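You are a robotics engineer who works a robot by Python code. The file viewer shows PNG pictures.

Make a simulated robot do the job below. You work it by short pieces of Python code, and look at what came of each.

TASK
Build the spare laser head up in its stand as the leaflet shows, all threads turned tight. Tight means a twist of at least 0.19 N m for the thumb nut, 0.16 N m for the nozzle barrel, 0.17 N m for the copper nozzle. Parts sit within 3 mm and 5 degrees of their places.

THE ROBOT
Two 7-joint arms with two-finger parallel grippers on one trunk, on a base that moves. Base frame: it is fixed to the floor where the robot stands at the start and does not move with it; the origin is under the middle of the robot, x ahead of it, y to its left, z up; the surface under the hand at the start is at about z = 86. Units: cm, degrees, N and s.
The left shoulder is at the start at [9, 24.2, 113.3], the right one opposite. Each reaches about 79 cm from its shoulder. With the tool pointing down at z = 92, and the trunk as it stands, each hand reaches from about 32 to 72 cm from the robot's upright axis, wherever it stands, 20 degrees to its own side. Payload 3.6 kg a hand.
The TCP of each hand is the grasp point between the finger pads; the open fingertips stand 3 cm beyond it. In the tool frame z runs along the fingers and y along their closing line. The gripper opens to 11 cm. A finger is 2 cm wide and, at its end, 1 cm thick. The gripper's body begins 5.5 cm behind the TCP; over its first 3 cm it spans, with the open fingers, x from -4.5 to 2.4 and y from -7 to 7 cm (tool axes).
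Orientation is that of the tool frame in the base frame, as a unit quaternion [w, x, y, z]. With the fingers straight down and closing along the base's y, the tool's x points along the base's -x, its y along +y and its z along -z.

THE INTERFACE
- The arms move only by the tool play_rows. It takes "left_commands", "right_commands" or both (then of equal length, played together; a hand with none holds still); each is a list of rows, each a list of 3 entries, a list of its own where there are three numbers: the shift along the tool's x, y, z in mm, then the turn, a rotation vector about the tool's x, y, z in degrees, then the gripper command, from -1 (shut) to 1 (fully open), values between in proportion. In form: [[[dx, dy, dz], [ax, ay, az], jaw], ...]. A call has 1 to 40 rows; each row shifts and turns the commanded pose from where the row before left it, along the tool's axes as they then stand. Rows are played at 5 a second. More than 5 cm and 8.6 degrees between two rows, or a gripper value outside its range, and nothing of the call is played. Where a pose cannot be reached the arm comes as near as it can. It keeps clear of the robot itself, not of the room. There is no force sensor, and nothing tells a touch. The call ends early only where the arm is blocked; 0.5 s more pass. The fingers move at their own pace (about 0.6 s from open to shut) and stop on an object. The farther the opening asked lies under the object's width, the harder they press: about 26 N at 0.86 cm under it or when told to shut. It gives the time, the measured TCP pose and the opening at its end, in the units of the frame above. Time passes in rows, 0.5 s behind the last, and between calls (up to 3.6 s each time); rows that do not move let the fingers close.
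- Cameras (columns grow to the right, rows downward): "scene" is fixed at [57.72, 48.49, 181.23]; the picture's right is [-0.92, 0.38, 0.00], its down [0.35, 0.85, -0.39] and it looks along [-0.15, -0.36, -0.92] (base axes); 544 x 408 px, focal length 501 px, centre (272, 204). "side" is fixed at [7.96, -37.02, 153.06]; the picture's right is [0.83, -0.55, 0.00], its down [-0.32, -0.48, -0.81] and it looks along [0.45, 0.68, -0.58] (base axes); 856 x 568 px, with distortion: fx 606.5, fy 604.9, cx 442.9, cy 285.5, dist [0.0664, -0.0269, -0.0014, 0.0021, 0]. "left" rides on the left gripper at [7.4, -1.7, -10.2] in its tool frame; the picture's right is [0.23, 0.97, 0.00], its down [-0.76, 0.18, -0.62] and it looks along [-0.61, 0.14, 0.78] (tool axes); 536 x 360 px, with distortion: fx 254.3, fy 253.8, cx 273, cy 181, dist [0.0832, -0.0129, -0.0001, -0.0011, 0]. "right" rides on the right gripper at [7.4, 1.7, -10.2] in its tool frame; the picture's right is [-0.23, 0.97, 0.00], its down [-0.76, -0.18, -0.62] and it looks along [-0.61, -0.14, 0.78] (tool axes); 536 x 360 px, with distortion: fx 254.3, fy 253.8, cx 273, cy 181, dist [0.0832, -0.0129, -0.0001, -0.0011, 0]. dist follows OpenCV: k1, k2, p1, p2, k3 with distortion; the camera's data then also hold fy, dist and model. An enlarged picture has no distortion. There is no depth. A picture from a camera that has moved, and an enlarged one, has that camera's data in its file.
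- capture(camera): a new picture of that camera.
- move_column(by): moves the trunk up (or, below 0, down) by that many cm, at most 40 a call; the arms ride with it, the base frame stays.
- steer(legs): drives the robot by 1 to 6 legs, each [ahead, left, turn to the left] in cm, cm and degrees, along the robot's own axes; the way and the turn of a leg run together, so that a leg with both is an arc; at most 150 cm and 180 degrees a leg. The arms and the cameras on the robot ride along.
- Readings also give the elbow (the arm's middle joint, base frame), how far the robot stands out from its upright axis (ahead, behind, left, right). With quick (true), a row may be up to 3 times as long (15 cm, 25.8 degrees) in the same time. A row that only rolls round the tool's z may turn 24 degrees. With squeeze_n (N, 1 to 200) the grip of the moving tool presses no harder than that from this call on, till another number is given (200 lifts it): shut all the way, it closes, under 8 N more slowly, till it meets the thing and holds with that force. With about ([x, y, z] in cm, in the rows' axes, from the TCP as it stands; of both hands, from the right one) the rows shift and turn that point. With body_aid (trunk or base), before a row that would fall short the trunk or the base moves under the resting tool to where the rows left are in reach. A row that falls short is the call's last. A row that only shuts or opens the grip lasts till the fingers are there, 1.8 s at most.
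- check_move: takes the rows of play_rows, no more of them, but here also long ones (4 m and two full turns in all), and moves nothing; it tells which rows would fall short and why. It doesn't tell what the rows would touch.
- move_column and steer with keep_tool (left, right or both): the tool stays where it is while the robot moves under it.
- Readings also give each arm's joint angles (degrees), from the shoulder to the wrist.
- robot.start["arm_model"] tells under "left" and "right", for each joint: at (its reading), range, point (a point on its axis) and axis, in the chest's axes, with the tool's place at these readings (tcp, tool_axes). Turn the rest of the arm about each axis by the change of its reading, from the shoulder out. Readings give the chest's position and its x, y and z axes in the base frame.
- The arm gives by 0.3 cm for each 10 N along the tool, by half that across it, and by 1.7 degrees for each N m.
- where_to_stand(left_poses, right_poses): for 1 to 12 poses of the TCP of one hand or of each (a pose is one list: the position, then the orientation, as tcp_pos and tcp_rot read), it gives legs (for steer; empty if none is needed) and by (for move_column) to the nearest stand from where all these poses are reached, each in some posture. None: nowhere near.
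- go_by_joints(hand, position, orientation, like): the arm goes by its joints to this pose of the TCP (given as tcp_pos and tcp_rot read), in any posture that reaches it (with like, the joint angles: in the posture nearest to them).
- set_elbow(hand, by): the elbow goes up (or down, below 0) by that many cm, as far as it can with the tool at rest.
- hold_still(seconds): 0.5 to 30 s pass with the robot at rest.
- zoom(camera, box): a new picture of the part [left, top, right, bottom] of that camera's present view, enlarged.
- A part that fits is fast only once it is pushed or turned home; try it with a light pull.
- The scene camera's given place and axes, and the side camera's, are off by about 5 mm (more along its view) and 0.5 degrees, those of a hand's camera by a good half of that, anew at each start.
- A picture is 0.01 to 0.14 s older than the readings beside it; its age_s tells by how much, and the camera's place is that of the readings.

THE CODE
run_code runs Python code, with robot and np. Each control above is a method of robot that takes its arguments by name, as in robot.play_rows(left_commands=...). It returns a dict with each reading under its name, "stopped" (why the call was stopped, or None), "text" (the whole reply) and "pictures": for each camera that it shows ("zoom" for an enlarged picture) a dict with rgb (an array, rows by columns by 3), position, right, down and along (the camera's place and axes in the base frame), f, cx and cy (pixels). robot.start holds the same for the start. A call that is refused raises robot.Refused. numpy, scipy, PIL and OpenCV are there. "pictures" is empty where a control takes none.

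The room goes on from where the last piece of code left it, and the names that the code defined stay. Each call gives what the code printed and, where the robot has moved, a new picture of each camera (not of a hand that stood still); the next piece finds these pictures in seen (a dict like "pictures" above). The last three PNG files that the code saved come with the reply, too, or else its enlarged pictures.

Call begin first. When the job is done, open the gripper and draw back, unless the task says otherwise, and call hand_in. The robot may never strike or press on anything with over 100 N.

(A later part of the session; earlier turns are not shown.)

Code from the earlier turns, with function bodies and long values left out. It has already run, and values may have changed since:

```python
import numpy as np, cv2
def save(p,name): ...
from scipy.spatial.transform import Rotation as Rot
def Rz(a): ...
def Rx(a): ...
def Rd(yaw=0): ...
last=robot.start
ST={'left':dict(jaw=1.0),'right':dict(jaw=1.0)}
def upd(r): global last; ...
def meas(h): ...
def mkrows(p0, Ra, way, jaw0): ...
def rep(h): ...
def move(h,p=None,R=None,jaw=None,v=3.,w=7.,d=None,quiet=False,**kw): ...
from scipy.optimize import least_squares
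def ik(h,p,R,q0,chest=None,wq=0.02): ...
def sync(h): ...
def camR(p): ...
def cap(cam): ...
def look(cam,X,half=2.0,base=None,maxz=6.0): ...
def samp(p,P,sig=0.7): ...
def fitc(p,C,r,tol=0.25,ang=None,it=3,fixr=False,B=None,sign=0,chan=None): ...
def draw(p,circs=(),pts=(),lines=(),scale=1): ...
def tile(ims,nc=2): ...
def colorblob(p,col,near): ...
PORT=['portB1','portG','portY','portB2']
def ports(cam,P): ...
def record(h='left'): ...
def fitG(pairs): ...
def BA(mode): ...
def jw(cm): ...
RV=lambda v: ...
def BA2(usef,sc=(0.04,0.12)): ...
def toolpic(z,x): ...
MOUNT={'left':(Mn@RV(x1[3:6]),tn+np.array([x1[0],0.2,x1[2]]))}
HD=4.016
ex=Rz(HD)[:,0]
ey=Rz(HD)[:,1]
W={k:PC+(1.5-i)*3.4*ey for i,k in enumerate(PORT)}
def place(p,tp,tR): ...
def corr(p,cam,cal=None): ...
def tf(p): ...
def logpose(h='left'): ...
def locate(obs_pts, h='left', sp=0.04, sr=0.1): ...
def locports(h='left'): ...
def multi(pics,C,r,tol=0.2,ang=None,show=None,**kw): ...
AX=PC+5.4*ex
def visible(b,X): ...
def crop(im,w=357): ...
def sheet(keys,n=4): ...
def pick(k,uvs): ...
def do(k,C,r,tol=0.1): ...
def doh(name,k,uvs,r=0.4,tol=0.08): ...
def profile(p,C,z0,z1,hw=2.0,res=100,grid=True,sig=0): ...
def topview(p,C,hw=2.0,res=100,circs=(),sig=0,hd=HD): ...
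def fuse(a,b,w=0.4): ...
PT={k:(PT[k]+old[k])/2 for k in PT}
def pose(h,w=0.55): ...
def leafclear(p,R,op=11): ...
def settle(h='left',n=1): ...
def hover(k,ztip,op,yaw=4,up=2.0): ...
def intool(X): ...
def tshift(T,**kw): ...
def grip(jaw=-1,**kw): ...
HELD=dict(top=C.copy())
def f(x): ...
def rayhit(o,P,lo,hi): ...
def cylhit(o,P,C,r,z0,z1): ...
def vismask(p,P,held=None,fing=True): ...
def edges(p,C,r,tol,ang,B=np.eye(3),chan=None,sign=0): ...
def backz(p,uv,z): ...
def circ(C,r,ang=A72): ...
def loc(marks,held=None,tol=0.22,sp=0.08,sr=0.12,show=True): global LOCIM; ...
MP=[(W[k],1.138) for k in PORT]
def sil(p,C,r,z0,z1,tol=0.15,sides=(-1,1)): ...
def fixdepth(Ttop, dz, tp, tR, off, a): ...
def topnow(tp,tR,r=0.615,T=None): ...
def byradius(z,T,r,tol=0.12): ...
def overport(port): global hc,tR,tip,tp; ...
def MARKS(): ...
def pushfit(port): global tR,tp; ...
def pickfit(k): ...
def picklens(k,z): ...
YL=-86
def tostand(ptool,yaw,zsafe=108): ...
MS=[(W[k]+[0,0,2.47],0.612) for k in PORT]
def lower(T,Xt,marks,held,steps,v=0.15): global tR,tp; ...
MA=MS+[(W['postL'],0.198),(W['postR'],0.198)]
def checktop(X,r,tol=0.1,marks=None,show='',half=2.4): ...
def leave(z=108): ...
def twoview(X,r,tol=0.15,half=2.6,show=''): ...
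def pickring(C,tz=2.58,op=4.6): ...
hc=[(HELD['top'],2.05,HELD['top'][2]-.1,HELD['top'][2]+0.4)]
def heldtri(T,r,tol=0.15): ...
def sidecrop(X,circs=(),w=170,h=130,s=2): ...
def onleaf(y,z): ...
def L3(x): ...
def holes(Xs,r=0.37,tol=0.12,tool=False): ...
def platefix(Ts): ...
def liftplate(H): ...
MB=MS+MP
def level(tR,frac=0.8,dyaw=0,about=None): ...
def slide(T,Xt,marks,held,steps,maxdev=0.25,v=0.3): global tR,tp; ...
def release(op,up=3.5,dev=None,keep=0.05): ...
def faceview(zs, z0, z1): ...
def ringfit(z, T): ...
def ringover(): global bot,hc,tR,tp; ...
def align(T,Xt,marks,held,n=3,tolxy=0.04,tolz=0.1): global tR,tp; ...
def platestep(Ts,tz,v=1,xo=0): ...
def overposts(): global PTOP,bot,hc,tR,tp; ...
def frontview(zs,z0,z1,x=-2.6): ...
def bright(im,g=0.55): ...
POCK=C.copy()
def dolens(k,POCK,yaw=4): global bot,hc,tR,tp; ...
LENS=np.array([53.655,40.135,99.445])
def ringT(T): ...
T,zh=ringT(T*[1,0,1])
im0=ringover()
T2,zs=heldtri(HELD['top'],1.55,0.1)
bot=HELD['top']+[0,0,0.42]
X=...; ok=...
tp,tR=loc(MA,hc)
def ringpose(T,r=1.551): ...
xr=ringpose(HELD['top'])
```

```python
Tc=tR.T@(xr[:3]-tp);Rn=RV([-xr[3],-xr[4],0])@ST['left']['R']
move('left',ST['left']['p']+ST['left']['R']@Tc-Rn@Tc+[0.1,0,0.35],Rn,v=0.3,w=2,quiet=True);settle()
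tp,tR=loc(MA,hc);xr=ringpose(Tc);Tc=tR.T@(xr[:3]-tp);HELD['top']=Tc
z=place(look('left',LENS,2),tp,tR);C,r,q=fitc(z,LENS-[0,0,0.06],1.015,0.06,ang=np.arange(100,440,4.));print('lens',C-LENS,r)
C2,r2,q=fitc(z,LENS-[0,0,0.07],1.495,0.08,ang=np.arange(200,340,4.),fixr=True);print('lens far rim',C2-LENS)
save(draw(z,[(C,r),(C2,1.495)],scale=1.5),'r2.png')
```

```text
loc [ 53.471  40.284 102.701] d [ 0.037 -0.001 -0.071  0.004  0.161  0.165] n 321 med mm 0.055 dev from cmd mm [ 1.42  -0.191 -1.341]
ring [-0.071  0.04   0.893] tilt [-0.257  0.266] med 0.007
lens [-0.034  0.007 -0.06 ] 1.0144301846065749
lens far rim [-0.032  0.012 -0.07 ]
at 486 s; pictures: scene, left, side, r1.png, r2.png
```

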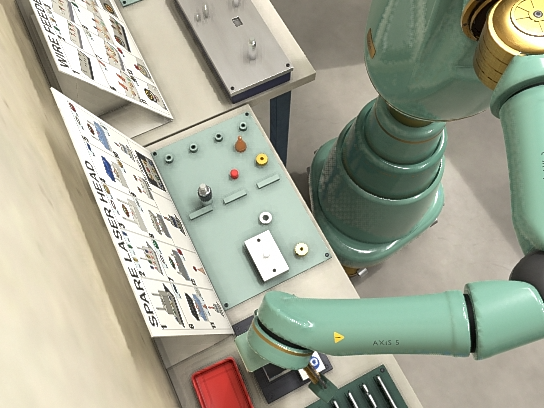

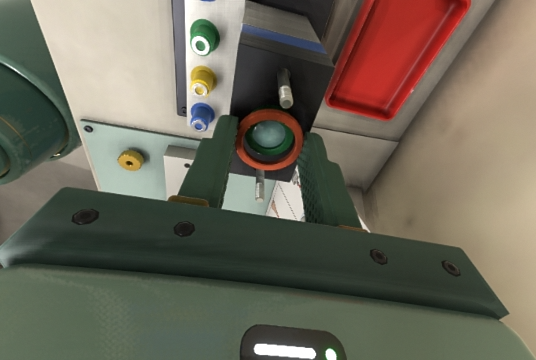

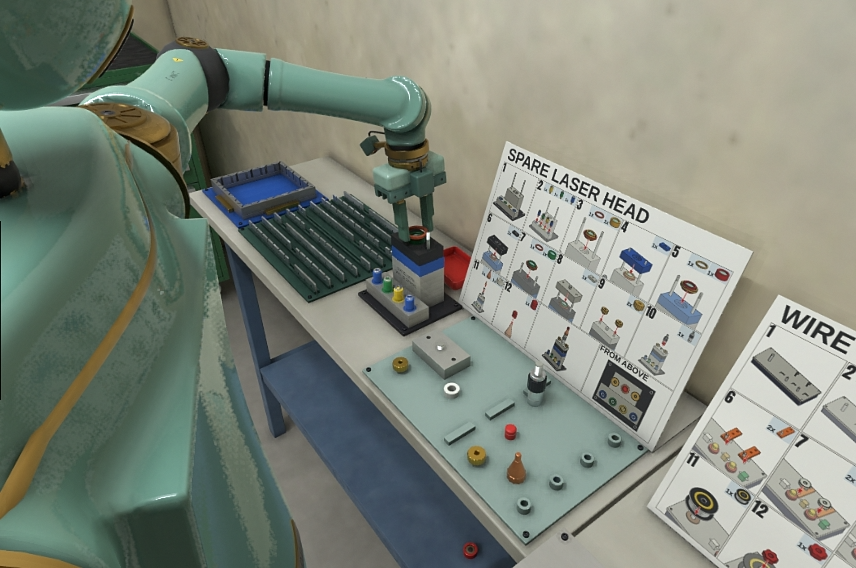

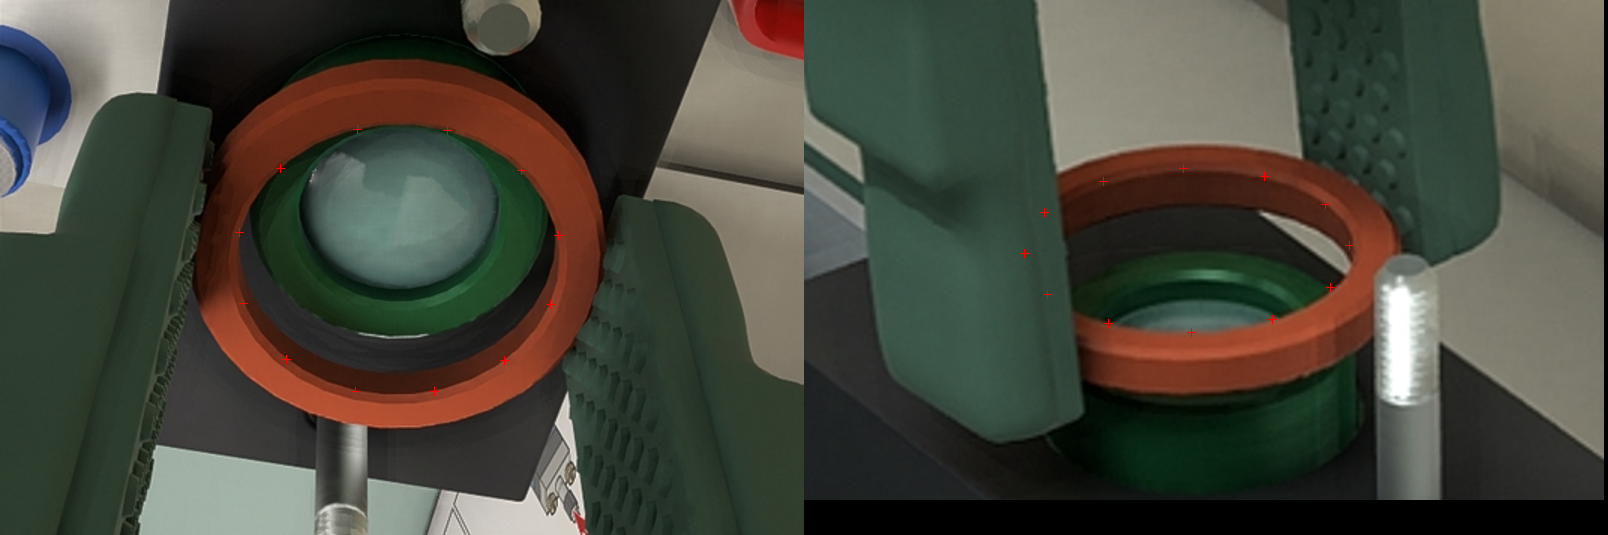

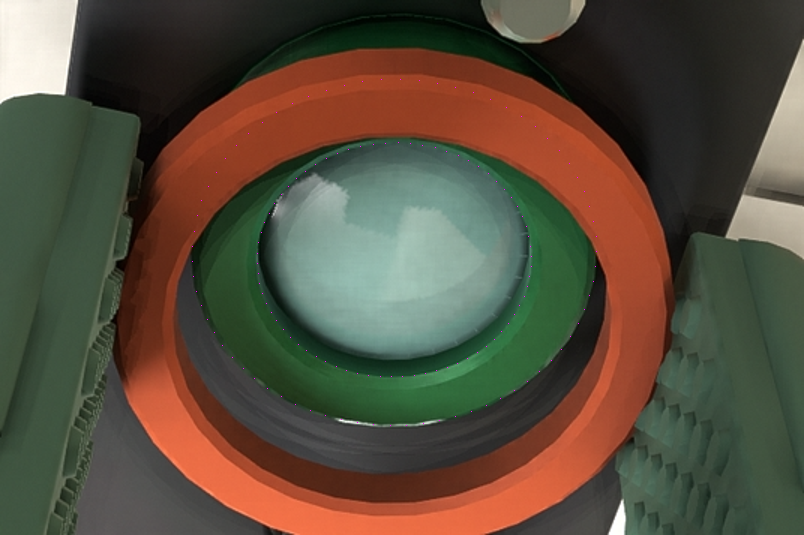

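```python
LENS[:2]=[53.622,40.145]
bot=Tc+tR.T@np.array([0,0,-0.42])
def creep(T,Xt,marks,held,z_end,step=0.12,gain=0.6,maxf=0.14,n=14,gate=0.04,wig=False):
    # go down along the axis through Xt; enter only when lined up
    global tp,tR
    base=[]
    for i in range(n):
        tp,tR=loc(marks,held,show=False);e=tp+tR@T-Xt;dv=tp[2]-ST['left']['p'][2]
        if e[2]>0.02 or not base: base.append(dv)
        f=dv-np.median(base);print('  at',e,'load mm %.2f'%(10*f))
        if f>maxf: print('  resistance');return False
        if e[2]<=z_end+0.02: return True
        dz=min(step if e[2]<0.3 else e[2]-0.2,e[2]-z_end)
        if -0.02<e[2]<0.16 and np.linalg.norm(e[:2])>gate: dz=e[2]-0.1
        k=gain if e[2]>-0.1 else 0.3
        move('left',d=[-k*e[0],-k*e[1],-dz],v=0.15,quiet=True);settle()
    return None
ok=creep(bot,LENS,MA,hc,-0.3)
save(tile([sidecrop(LENS,w=120,h=80,s=3),look('left',LENS,2.6)['rgb']]),'r1.png')
```

```text
at [-0.038  0.03   0.473] load mm 0.00
  at [0.065 0.009 0.166] load mm -0.17
  at [-0.008  0.027  0.023] load mm -0.23
  at [-0.003 -0.06  -0.125] load mm -0.51
  at [-0.006 -0.05  -0.119] load mm 0.76
  at [-0.048  0.002 -0.245] load mm 0.69
  at [-0.02   0.005 -0.285] load mm 0.85
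at 491 s; pictures: scene, left, side, r1.png
```

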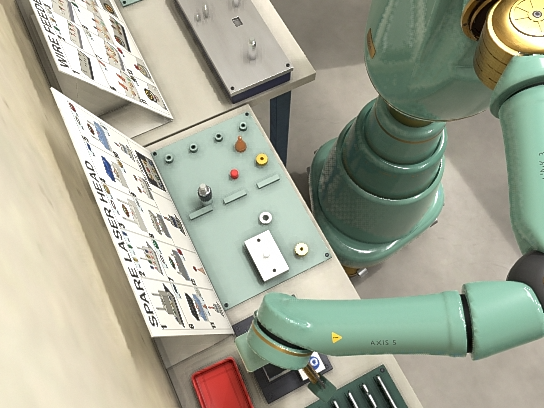

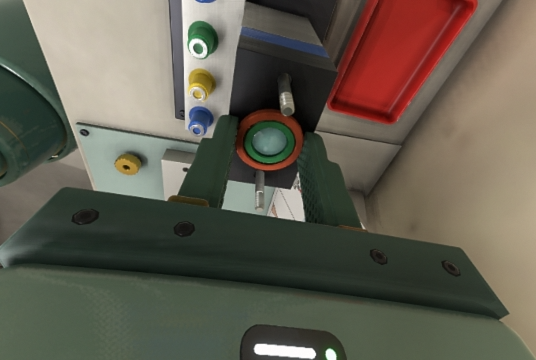

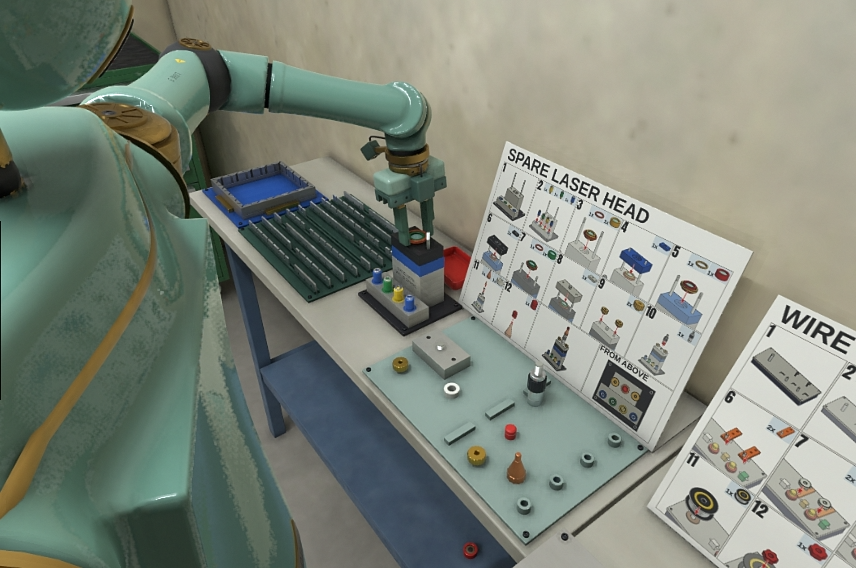

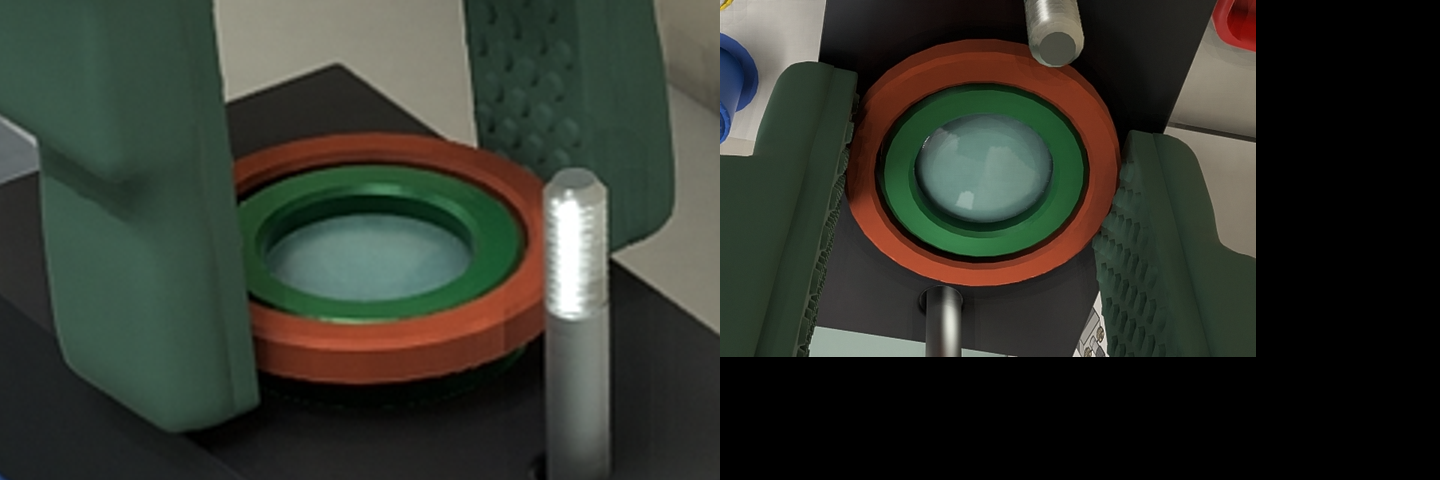

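```python
move('left',d=[0.06,-0.05,-0.17],v=0.1,quiet=True);settle()
tp,tR=loc(MA,hc);print(tp+tR@bot-np.r_[AX[:2],POCK[2]])
grip(jw(4.8));move('left',d=[0,0,3.5],v=1,quiet=True);move('left',R=Rd(YL),quiet=True);settle()
tp,tR=loc(MA)
xr=ringpose(tR.T@(np.r_[AX[:2],POCK[2]+0.42]-tp));print('ring vs axis',xr[:3]-np.r_[AX[:2],POCK[2]])
z=place(look('left',LENS,2),tp,tR);C,r,q=fitc(z,np.r_[AX[:2],99.385],1.015,0.1);print('lens',C-AX,r)
```

```text
loc [ 53.626  40.232 101.786] d [ 0.124  0.028  0.01  -0.07   0.177  0.193] n 253 med mm 0.063 dev from cmd mm [ 2.309 -0.138 -0.71 ]
[0.054 0.044 0.458]
left p [ 53.6   40.16 101.72] err(mm) [ 2.049 -0.854 -1.367] rot [-0.058  0.067 -0.11 ] open 4.81 J [84.8, 85.7, -95.2, 90.6, 116.4, -85.1, -39.5] stop None
loc [ 53.577  40.287 105.205] d [ 0.047  0.044 -0.06  -0.045 -0.036  0.175] n 320 med mm 0.056 dev from cmd mm [ 1.819  0.411 -1.52 ]
ring [ 0.065  0.03  -0.491] tilt [-2.484  1.601] med 0.009
ring vs axis [0.003 0.091 0.41 ]
lens [-0.042  0.009 10.031] 1.0453192197729237
at 495 s; pictures: scene, left, side, r1.png
```

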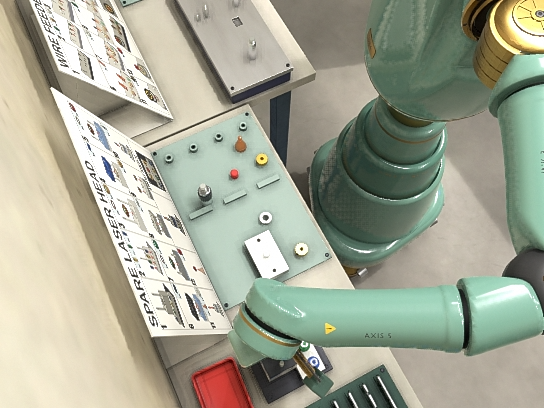

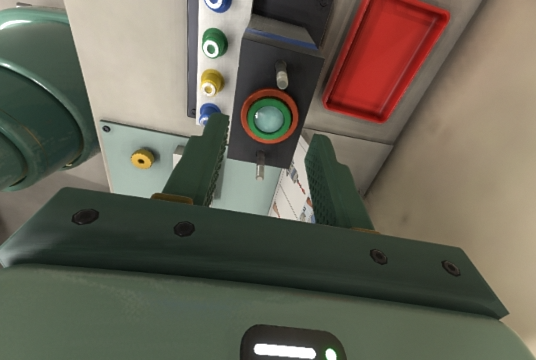

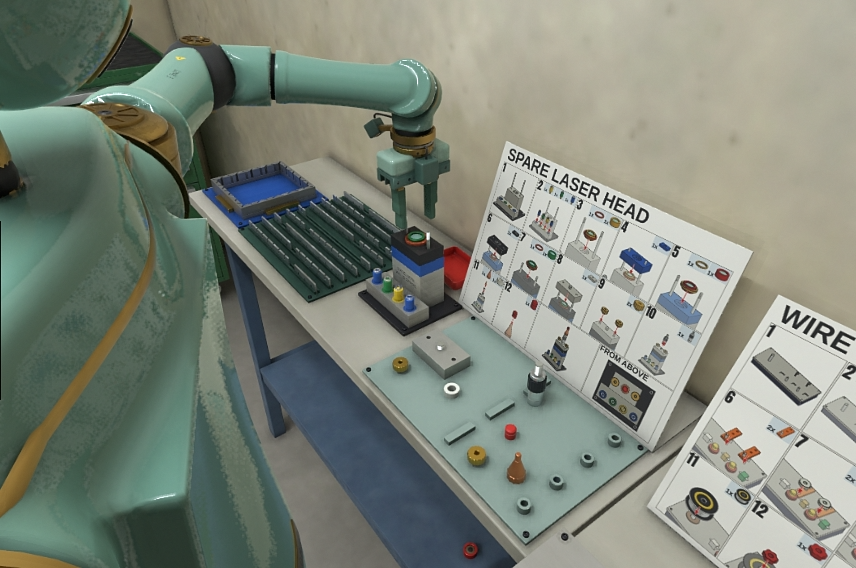

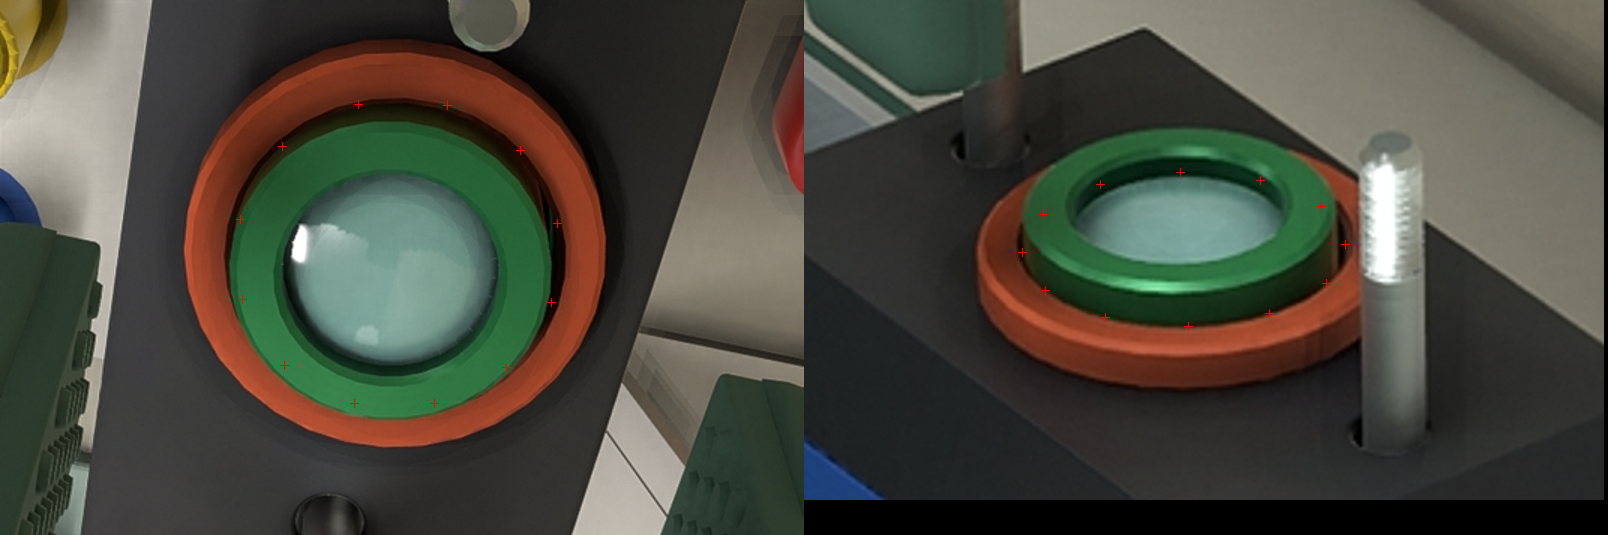

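```python
CG=(PT['gr_h1']+PT['gr_h2'])/2
move('left',np.r_[ST['left']['p'][:2],109],quiet=True)
move('left',[CG[0],CG[1],108],Rd(YL),jaw=jw(6.1),quiet=True);move('left',[CG[0],CG[1],96],v=2,quiet=True);settle();rep('left')
H,ims=holes([np.r_[PT[k][:2],88.72] for k in('gr_h1','gr_h2')]);H=[intool(h) for h in H]
H,ims=platestep(H,3.6)
H,ims=platestep(H,1.5,0.5);rep('left');print(platefix(H))
assert abs(platefix(H)[1][2]-1.5)<0.25
liftplate(H);overposts()
```

```text
left p [47.8  23.74 95.57] err(mm) [-0.331  0.219 -4.3  ] rot [ 0.084 -0.078 -0.028] open 6.13 J [77.7, 71.5, -97.9, 110.5, 100.1, -83.2, -2.7] stop None
   hole [47.909 20.504 88.72 ] 0.368
   hole [47.454 27.024 88.72 ] 0.369
plate [-0.05  -0.113  7.021] ang -0.02
   hole [-3.277 -0.051  3.6  ] 0.371
   hole [ 3.316 -0.055  3.6  ] 0.377
plate [ 0.011 -0.052  3.616] ang -0.03
   hole [-3.339  0.068  1.5  ] 0.37
   hole [3.241 0.061 1.5  ] 0.388
left p [47.9  23.67 90.26] err(mm) [ 2.287  0.028 -2.03 ] rot [ 0.084 -0.078 -0.08 ] open 6.13 J [70.8, 67.8, -99.0, 104.9, 92.9, -74.7, -5.4] stop None
([array([-3.371,  0.073,  1.536]), array([3.229, 0.066, 1.536])], array([-0.071,  0.07 ,  1.536]), np.float64(-0.0620042747383842))
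left p [47.94 23.65 90.29] err(mm) [ 2.687 -0.172 -1.73 ] rot [ 0.084 -0.078 -0.08 ] open 5.18 J [70.8, 67.7, -99.0, 104.7, 93.0, -74.7, -5.5] stop None
   hole [-3.337  0.001  1.5  ] 0.369
   hole [3.253 0.002 1.5  ] 0.371
[array([-3.353,  0.003,  1.519]), array([3.247, 0.004, 1.519])] [-0.053  0.004  1.519] 0.0058644668363395476
left p [ 53.75  40.17 106.15] err(mm) [ 1.803  0.639 -2.487] rot [ 0.078 -0.116 -0.353] open 5.18 J [83.5, 84.6, -85.6, 91.3, 120.3, -101.4, -30.8] stop None
  off [-0.05  -0.058  0.534]
  off [ 0.033 -0.033  0.061]
  off [ 0.032 -0.035  0.055]
  off [0.031 0.039 0.01 ]
heading 3.642390448658304 tilt [ 0.002  0.002 -1.   ]
at 515 s; pictures: scene, left, side, r1.png
```

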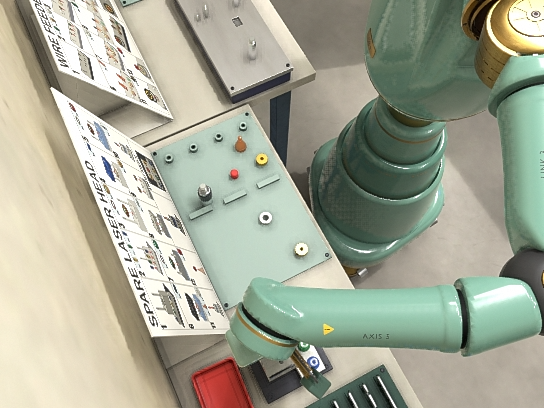

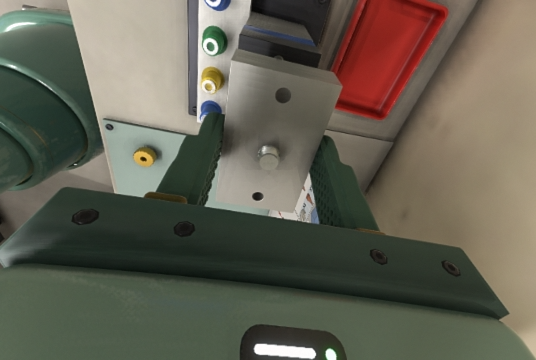

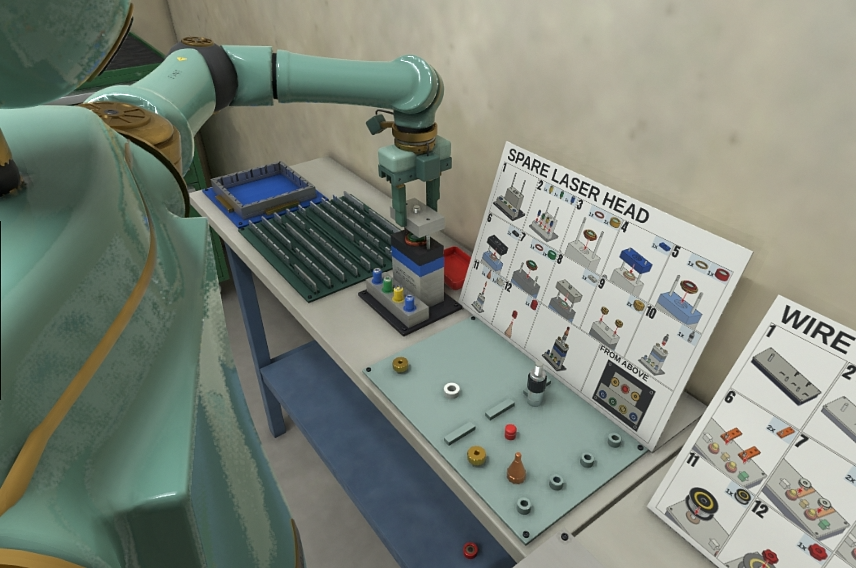

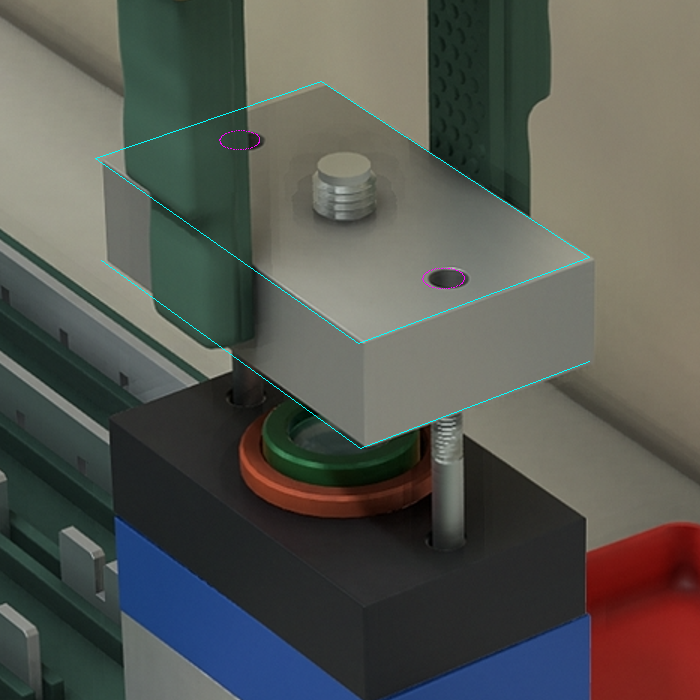

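```python
move('left',d=[-0.09,0.01,0],R=Rz(0.3)@ST['left']['R'],quiet=True)
bot=HELD['top']+tR.T@np.array([0.06,-0.02,0])+[0,0,2.2]
TG=np.r_[AX[:2],98.54]
ok=slide(bot,TG,MB,hc,[0.45,0.45,0.7,0.6],maxdev=0.1)
if ok: ok=creep(bot,TG+[-0.02,0.04,0.9],MB,hc,-0.95,step=0.16,maxf=0.15)
save(tile([bright(frontview(look('side',TG-2.6*ex,2),95.7,102)),faceview(look('side',TG-3*ey+[0,0,0],2),95.7,101.7)]),'r1.png')
```

```text
at [0.083 0.08  2.988] dev mm [ 2.04   0.212 -1.177]
  at [0.071 0.024 2.524] dev mm [ 1.842 -0.333 -1.318]
  at [ 0.048 -0.01   1.846] dev mm [ 1.596 -0.656 -1.108]
  at [0.007 0.055 1.314] dev mm [ 1.163 -0.009 -0.428]
  at [0.027 0.015 0.414] load mm 0.00
  at [0.04  0.029 0.167] load mm -0.17
  at [ 0.055  0.002 -0.021] load mm -0.45
  at [ 0.005 -0.048 -0.233] load mm -0.97
  at [ 0.007  0.008 -0.281] load mm 0.15
  at [-0.002 -0.062 -0.482] load mm -0.26
  at [ 0.009 -0.025 -0.703] load mm -0.87
  at [ 0.037  0.    -0.779] load mm -0.03
  at [-0.008  0.007 -0.799] load mm 1.37
  at [-0.017  0.008 -0.809] load mm 2.78
  resistance
at 528 s; pictures: scene, left, side, r1.png
```

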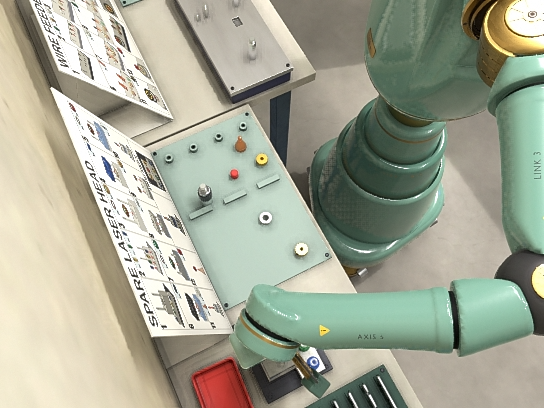

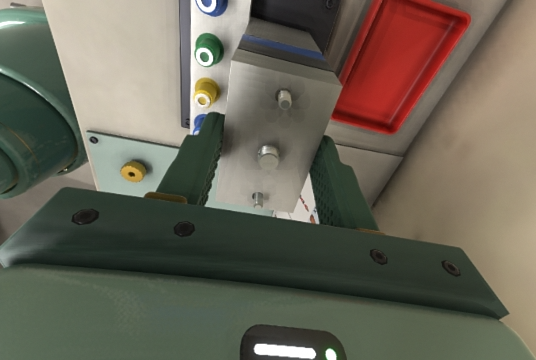

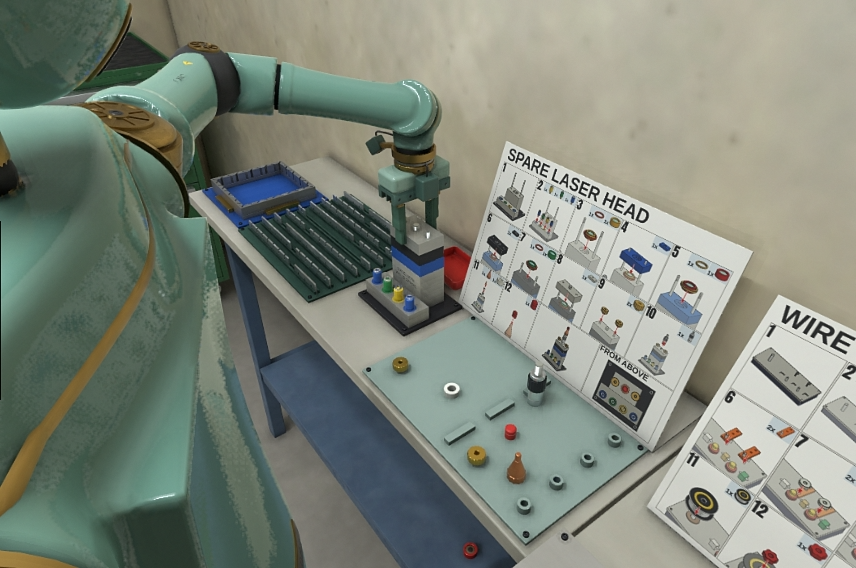

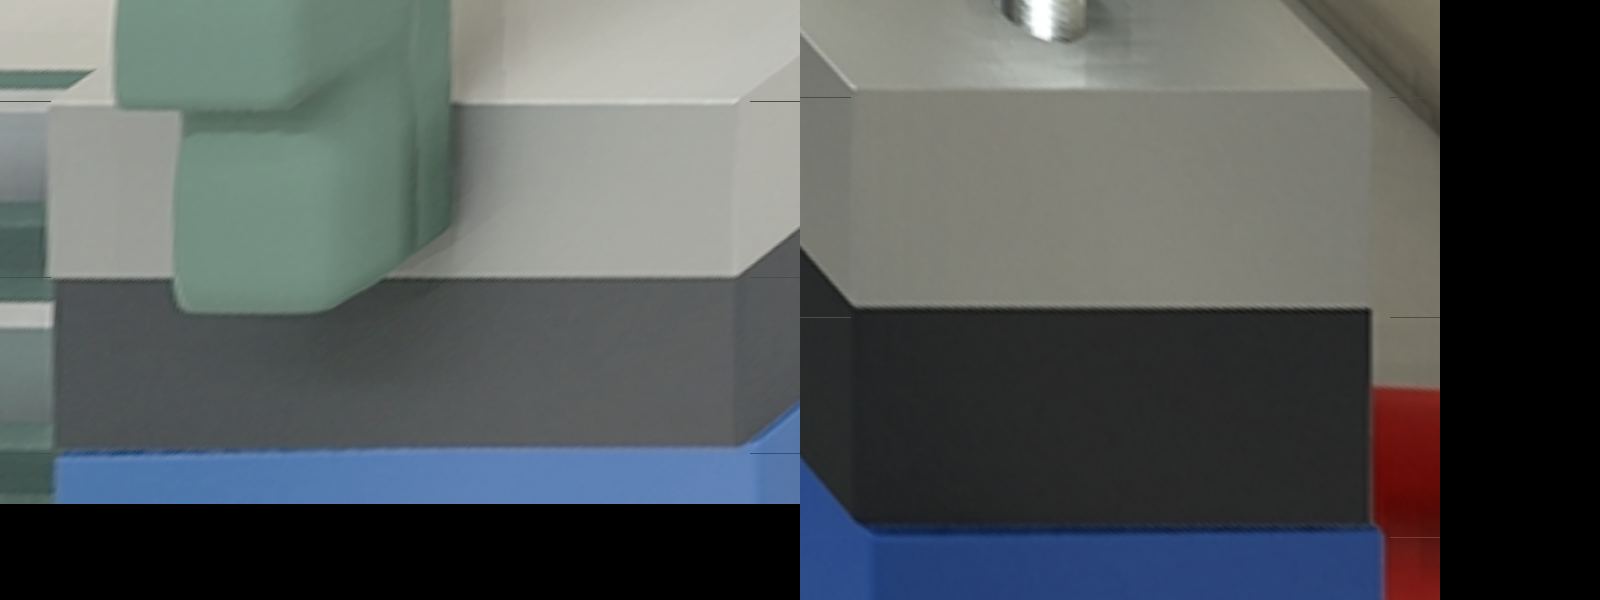

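```python
release(6.2,5,dev=0.3)
OCC=[(W[k],0.85,89.4,91.8) for k in PORT]+[(W[k],0.36,100.7,101.6) for k in('postL','postR')]+[(AX,0.66,100.7,101.5)]
C,z,zs=checktop(np.r_[AX[:2],101.62],0.497,0.1,show='stud');STUD=C.copy()
im=[crop(draw(z,[(C,0.497)])),profile(zs,STUD,99.8,103,1.6,120),profile(look('side',W['postR'],2),W['postR'],99.8,103,1.6,120)]
leave(111)
hover('nut2',88.1-0.62,3.4,up=1.8)
X=np.r_[PT['nut2'][:2],88.1]
z=look('left',X,1.8);C,r,q=fitc(z,X,0.4,0.25);C,r,q=fitc(z,C,0.4,0.07);print(C,r,intool(C))
save(tile(im+[draw(z,[(C,r),(C,1.25)])],2),'r1.png')
```

```text
left p [ 53.61  40.38 102.14] err(mm) [ 1.957  1.694 -2.409] rot [ 0.079 -0.116 -0.084] open 6.18 J [78.5, 83.9, -87.2, 90.2, 115.8, -92.4, -34.4] stop None
    [-0.074  0.04   0.   ] 0.498 72
    [0.   0.12 0.  ] 0.492 72
stud top [ 53.622  40.135 101.665] rel [-0.061  0.052  0.045] [0.01938138651140343, 0.01938138651138513]
left p [41.15 25.08 92.16] err(mm) [-0.126  0.543 -1.2  ] rot [-0.115 -0.004  0.013] open 3.39 J [66.7, 78.3, -95.9, 121.7, 88.4, -77.5, 92.2] stop None
[41.116 24.889 88.1  ] 0.4119622051207476 [ 0.051 -0.159  4.114]
at 540 s; pictures: scene, left, side, r1.png
```

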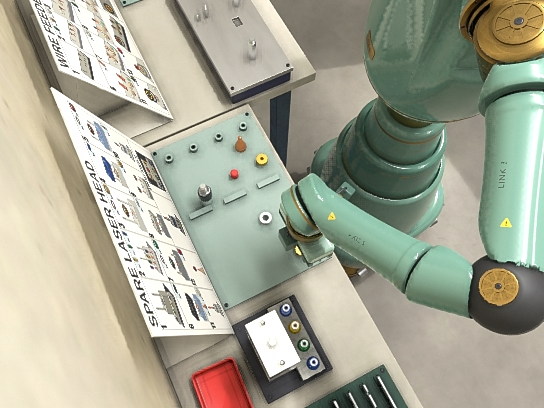

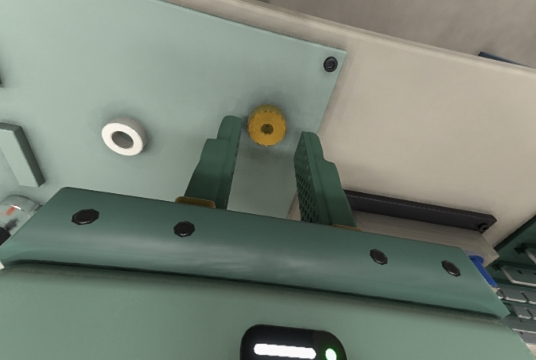

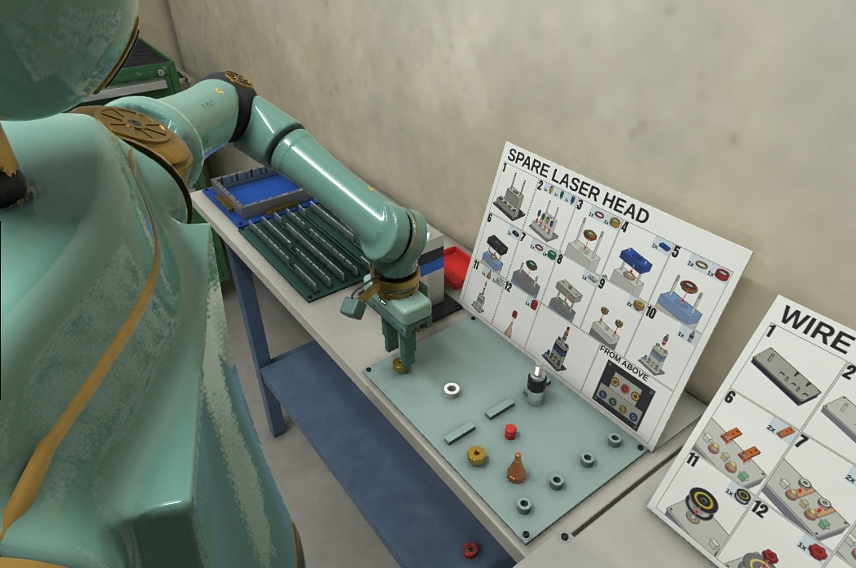

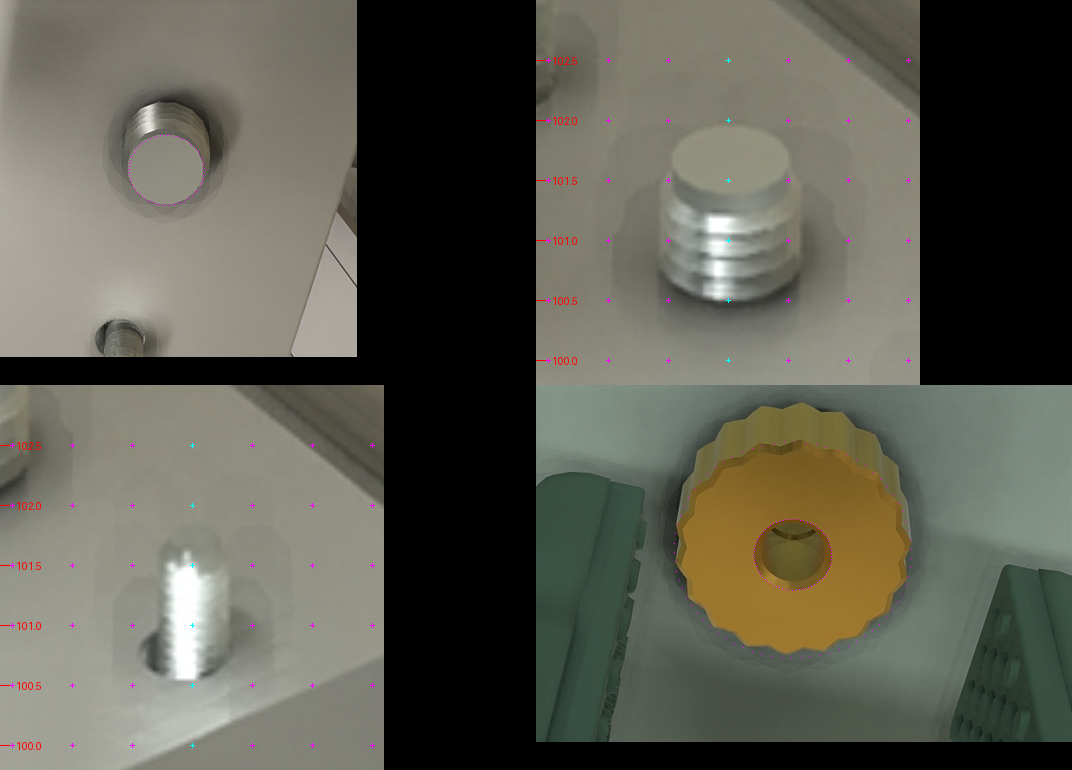

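```python
def nutT(T,tol=0.2):
    p,R=pose('left');z=tf(look('left',p+R@T,1.6));T,r,q=fitc(z,T,0.41,tol);T,r,q=fitc(z,T,0.41,0.05);print('nut',T,round(r,3));return T,z
def picknut(T,tz=2.33):
    tshift([T[0],T[1],T[2]-tz],v=0.7,quiet=True);settle();T,z=nutT(np.array([0,0,tz]))
    if abs(T[0])>0.05: tshift([T[0]*.8,T[1]*.8,0],quiet=True);settle();T,z=nutT(np.array([0,0,tz]))
    grip();move('left',d=[0,0,1.5],v=0.5,quiet=True);settle();T,z=nutT(T*[1,0,1],0.1);HELD['top']=T;return z
zh=picknut(intool(C))
def tostand(ptool,yaw,zsafe=111):
    move('left',np.r_[ST['left']['p'][:2],max(zsafe,ST['left']['p'][2])],quiet=True)
    move('left',[48,np.clip(ST['left']['p'][1]+10,-10,32),ST['left']['p'][2]],quiet=True)
    move('left',np.r_[ptool[:2],ST['left']['p'][2]],Rd(min(yaw,30)),quiet=True);move('left',R=Rd(yaw),quiet=True,w=8);move('left',ptool,v=1.5,quiet=True);settle();rep('left')
bot=HELD['top']+[0,0,1.55]
tostand(W['postL']+[-0.15,0,1.2]-Rd(85)@bot,85)
hc=[(HELD['top'],1.3,HELD['top'][2]-.05,HELD['top'][2]+1.6)]
MN=MS+[(STUD,0.497),(W['postR'],0.198)]
tp,tR=loc(MN+MP,hc)
X=tp+tR@HELD['top'];print(X-W['postL'],tR[:,2])
zs=look('side',X,2)
save(tile([profile(zs,X,X[2]-3.5,X[2]+1,2,110),draw(zh,[(HELD['top'],0.41),(HELD['top']+[0,0,1.1],1.25)]),cap('left')['rgb']],3),'r1.png')
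```

```text
nut [0.037 0.02  2.33 ] 0.415
left p [41.37 25.04 90.43] err(mm) [ 2.474  1.76  -0.658] rot [-0.115 -0.004  0.013] open 2.3 J [67.9, 76.2, -100.4, 119.2, 85.5, -73.8, 91.9] stop None
nut [0.059 0.019 2.33 ] 0.415
left p [ 53.57  43.37 106.58] err(mm) [ 2.428 -0.625 -1.8  ] rot [-0.07   0.246 -0.268] open 2.3 J [78.6, 87.0, -79.1, 87.9, 121.8, -103.3, 135.6] stop None
loc [ 53.508  43.429 106.601] d [-0.062  0.059  0.021 -0.028  0.01   0.308] n 418 med mm 0.078 dev from cmd mm [ 1.808 -0.035 -1.587]
[ 0.02  -0.008  2.592] [-0.004 -0.002 -1.   ]
at 551 s; pictures: scene, left, side, r1.png
```

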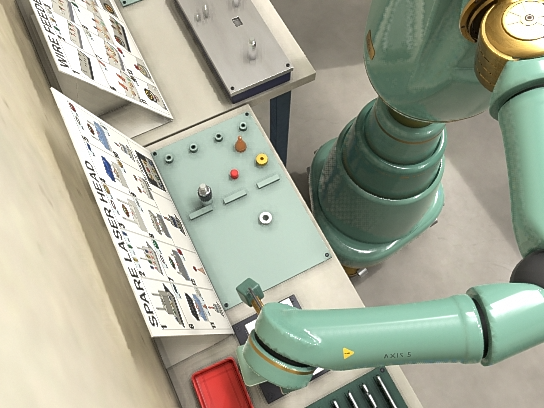

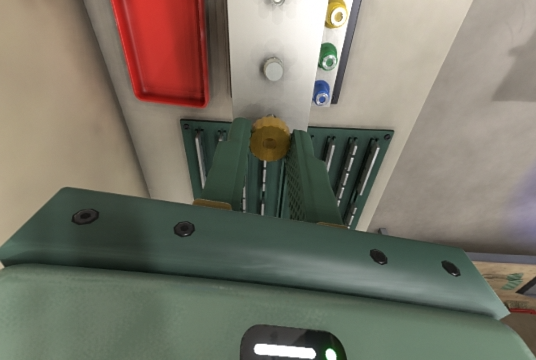

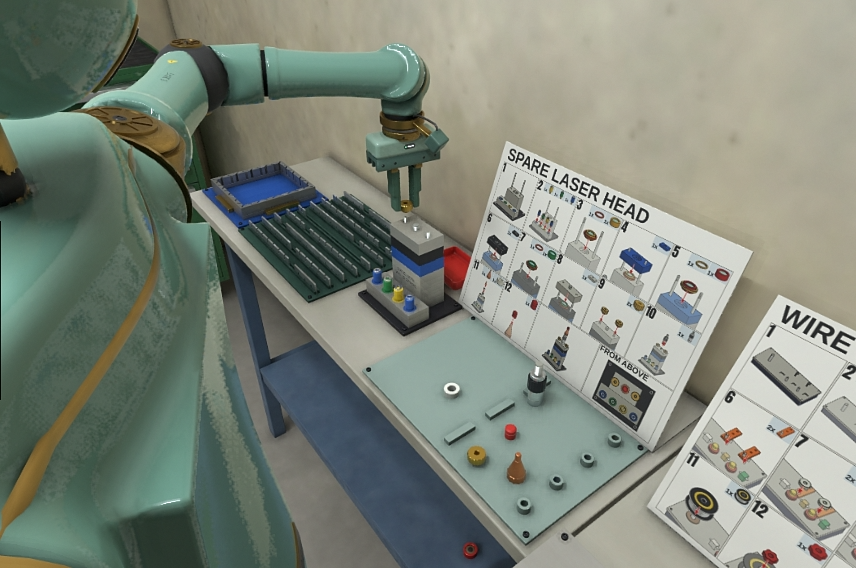

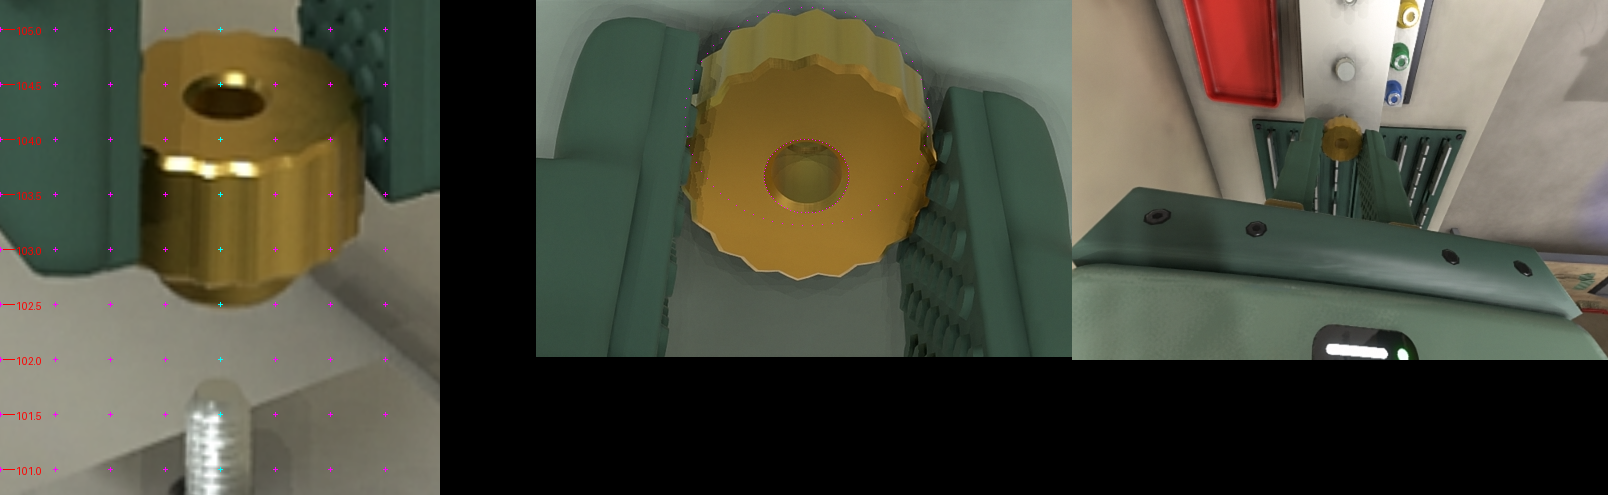

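```python
c=MOUNT['left'][1];T=HELD['top'];T=c+(T-c)*(2.2-c[2])/(T[2]-c[2]);HELD['top']=T;bot=T+[0,0,1.6];print(T)
level(tR,0.7,0,bot)
align(bot,W['postL']+[0,0,0.3],MN+MP,hc,n=2)
X=tp+tR@T;im0=profile(look('side',X,2),X,100,104,2,110)
ok=creep(bot,W['postL'],MN+MP,hc,-0.8,step=0.12,gate=0.07,maxf=0.12)
X=tp+tR@T;save(tile([im0,profile(look('side',X,2),W['postL'],100,104,2,110)]),'r1.png');print(X)
```

```text
[0.134 0.004 2.2  ]
  off [ 0.036 -0.067  0.829]
  off [ 0.018 -0.013  0.055]
  off [ 0.033 -0.013  0.016]
  at [ 0.033 -0.012  0.313] load mm 0.00
  at [-0.054  0.023  0.255] load mm 0.27
  at [-0.023  0.021  0.092] load mm 0.00
  at [ 0.001  0.021 -0.063] load mm -0.35
  at [ 0.031  0.03  -0.25 ] load mm -1.02
  at [ 0.049  0.038 -0.318] load mm -0.50
  at [-0.007  0.051 -0.439] load mm -0.51
  at [-0.01   0.039 -0.503] load mm 0.05
  at [-0.008  0.042 -0.509] load mm 1.19
  at [-0.007  0.051 -0.539] load mm 2.10
  resistance
[ 53.44   43.426 102.741]
at 560 s; pictures: scene, left, side, r1.png
```

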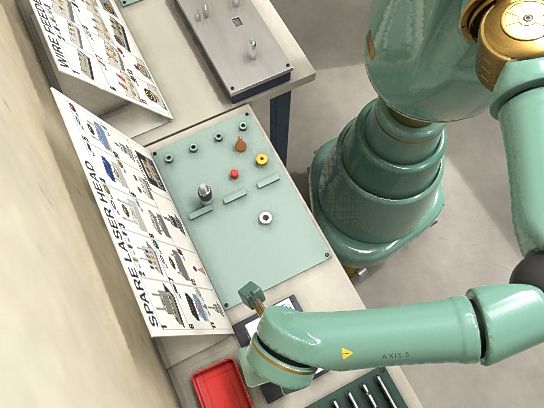

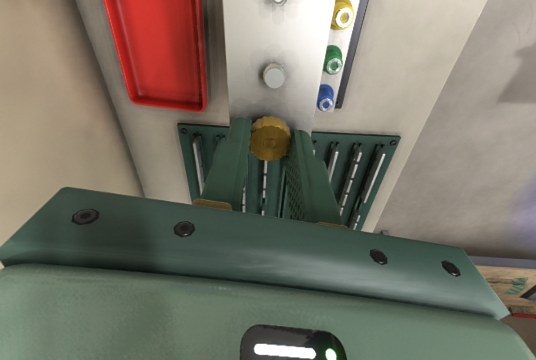

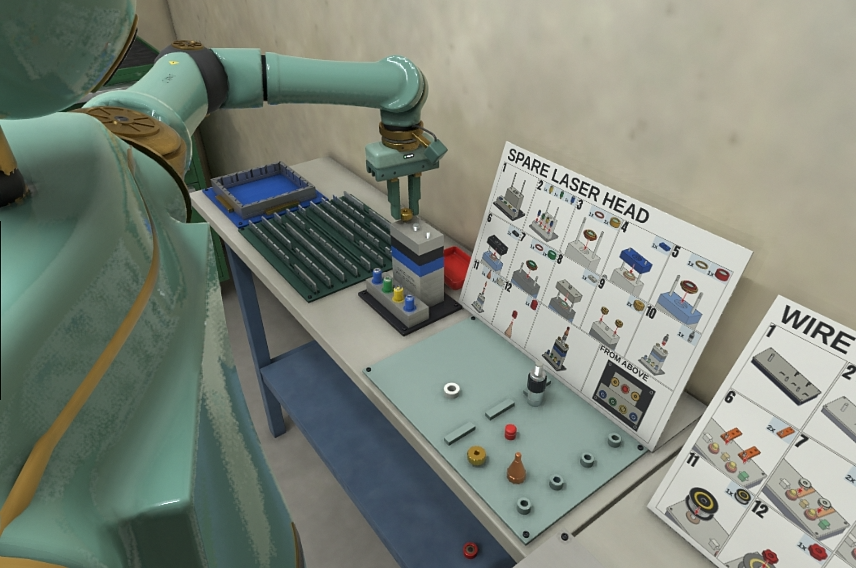

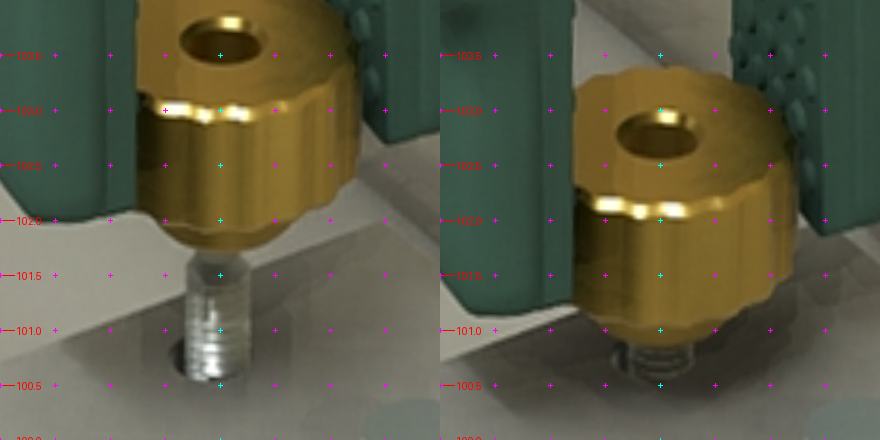

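```python
_vis0=vismask
def vismask(p,P,held=None,fing=True):
    m=_vis0(p,P,held,fing);B=Rz(HD)
    return m&~rayhit(B.T@(p['position']-AX*[1,1,0]),(P-AX*[1,1,0])@B,(-2.7,-4.4,86),(2.7,4.4,100.7))
def yawnow(): R=ST['left']['R'];return YAW[0]
def twist(deg,T,dz=0,w=8,jaw=None,**kw):
    # deg>0: clockwise from above, about the tool-frame point T
    s=ST['left'];n=int(np.ceil(abs(deg)/w-1e-9));T=np.array([T[0],T[1],0.]);way=[];p,R=s['p'],s['R'];c=p+R@T
    j=s['jaw'] if jaw is None else jaw
    for i in range(1,n+1):
        Ri=R@Rz(deg*i/n);way.append((c-Ri@T+R[:,2]*dz*i/n,Ri,j,5,24))
    rows,p,R=mkrows(s['p'],s['R'],way,j)
    for i in range(0,len(rows),40):
        r=upd(robot.play_rows(left_commands=rows[i:i+40],**kw))
        if r['stopped'] or 'short' in r['text']: print(r['text']);raise RuntimeError('stopped')
    s['p'],s['R'],s['jaw']=p,R,j;YAW[0]-=deg
YAW=[85]
def state(T,Xt,marks,held,tag=''):
    global tp,tR
    tp,tR=loc(marks,held,show=False);rv=Rot.from_matrix(tR@ST['left']['R'].T).as_rotvec(degrees=True)
    print(tag,'yaw',YAW[0],'at',tp+tR@T-Xt,'dev mm',10*(tp-ST['left']['p']),'rot',rv,'op',last['left_opening'],'J7',last['left_joint angles'][6])
move('left',d=[0,0.02,0.1],quiet=True)
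ims=[]
for i in range(3):
    twist(88,T,0.02);settle();state(T,W['postL'],MN+MP,hc)
    ims.append(profile(look('side',W['postL'],2),W['postL'],100,104,2,110))
save(tile(ims,3),'r1.png')
```

```text
yaw -3 at [-0.014  0.023  1.055] dev mm [1.627 1.081 0.242] rot [-0.256 -0.131 -0.108] op 2.3 J7 45.7
 yaw -91 at [-0.012  0.007  1.026] dev mm [1.659 0.783 0.145] rot [ 0.101 -0.099  0.005] op 2.29 J7 -41.5
 yaw -179 at [-0.028  0.014  0.963] dev mm [ 1.509  0.928 -0.281] rot [-0.091 -0.078  0.186] op 2.29 J7 -129.5
at 569 s; pictures: scene, left, side, r1.png
```

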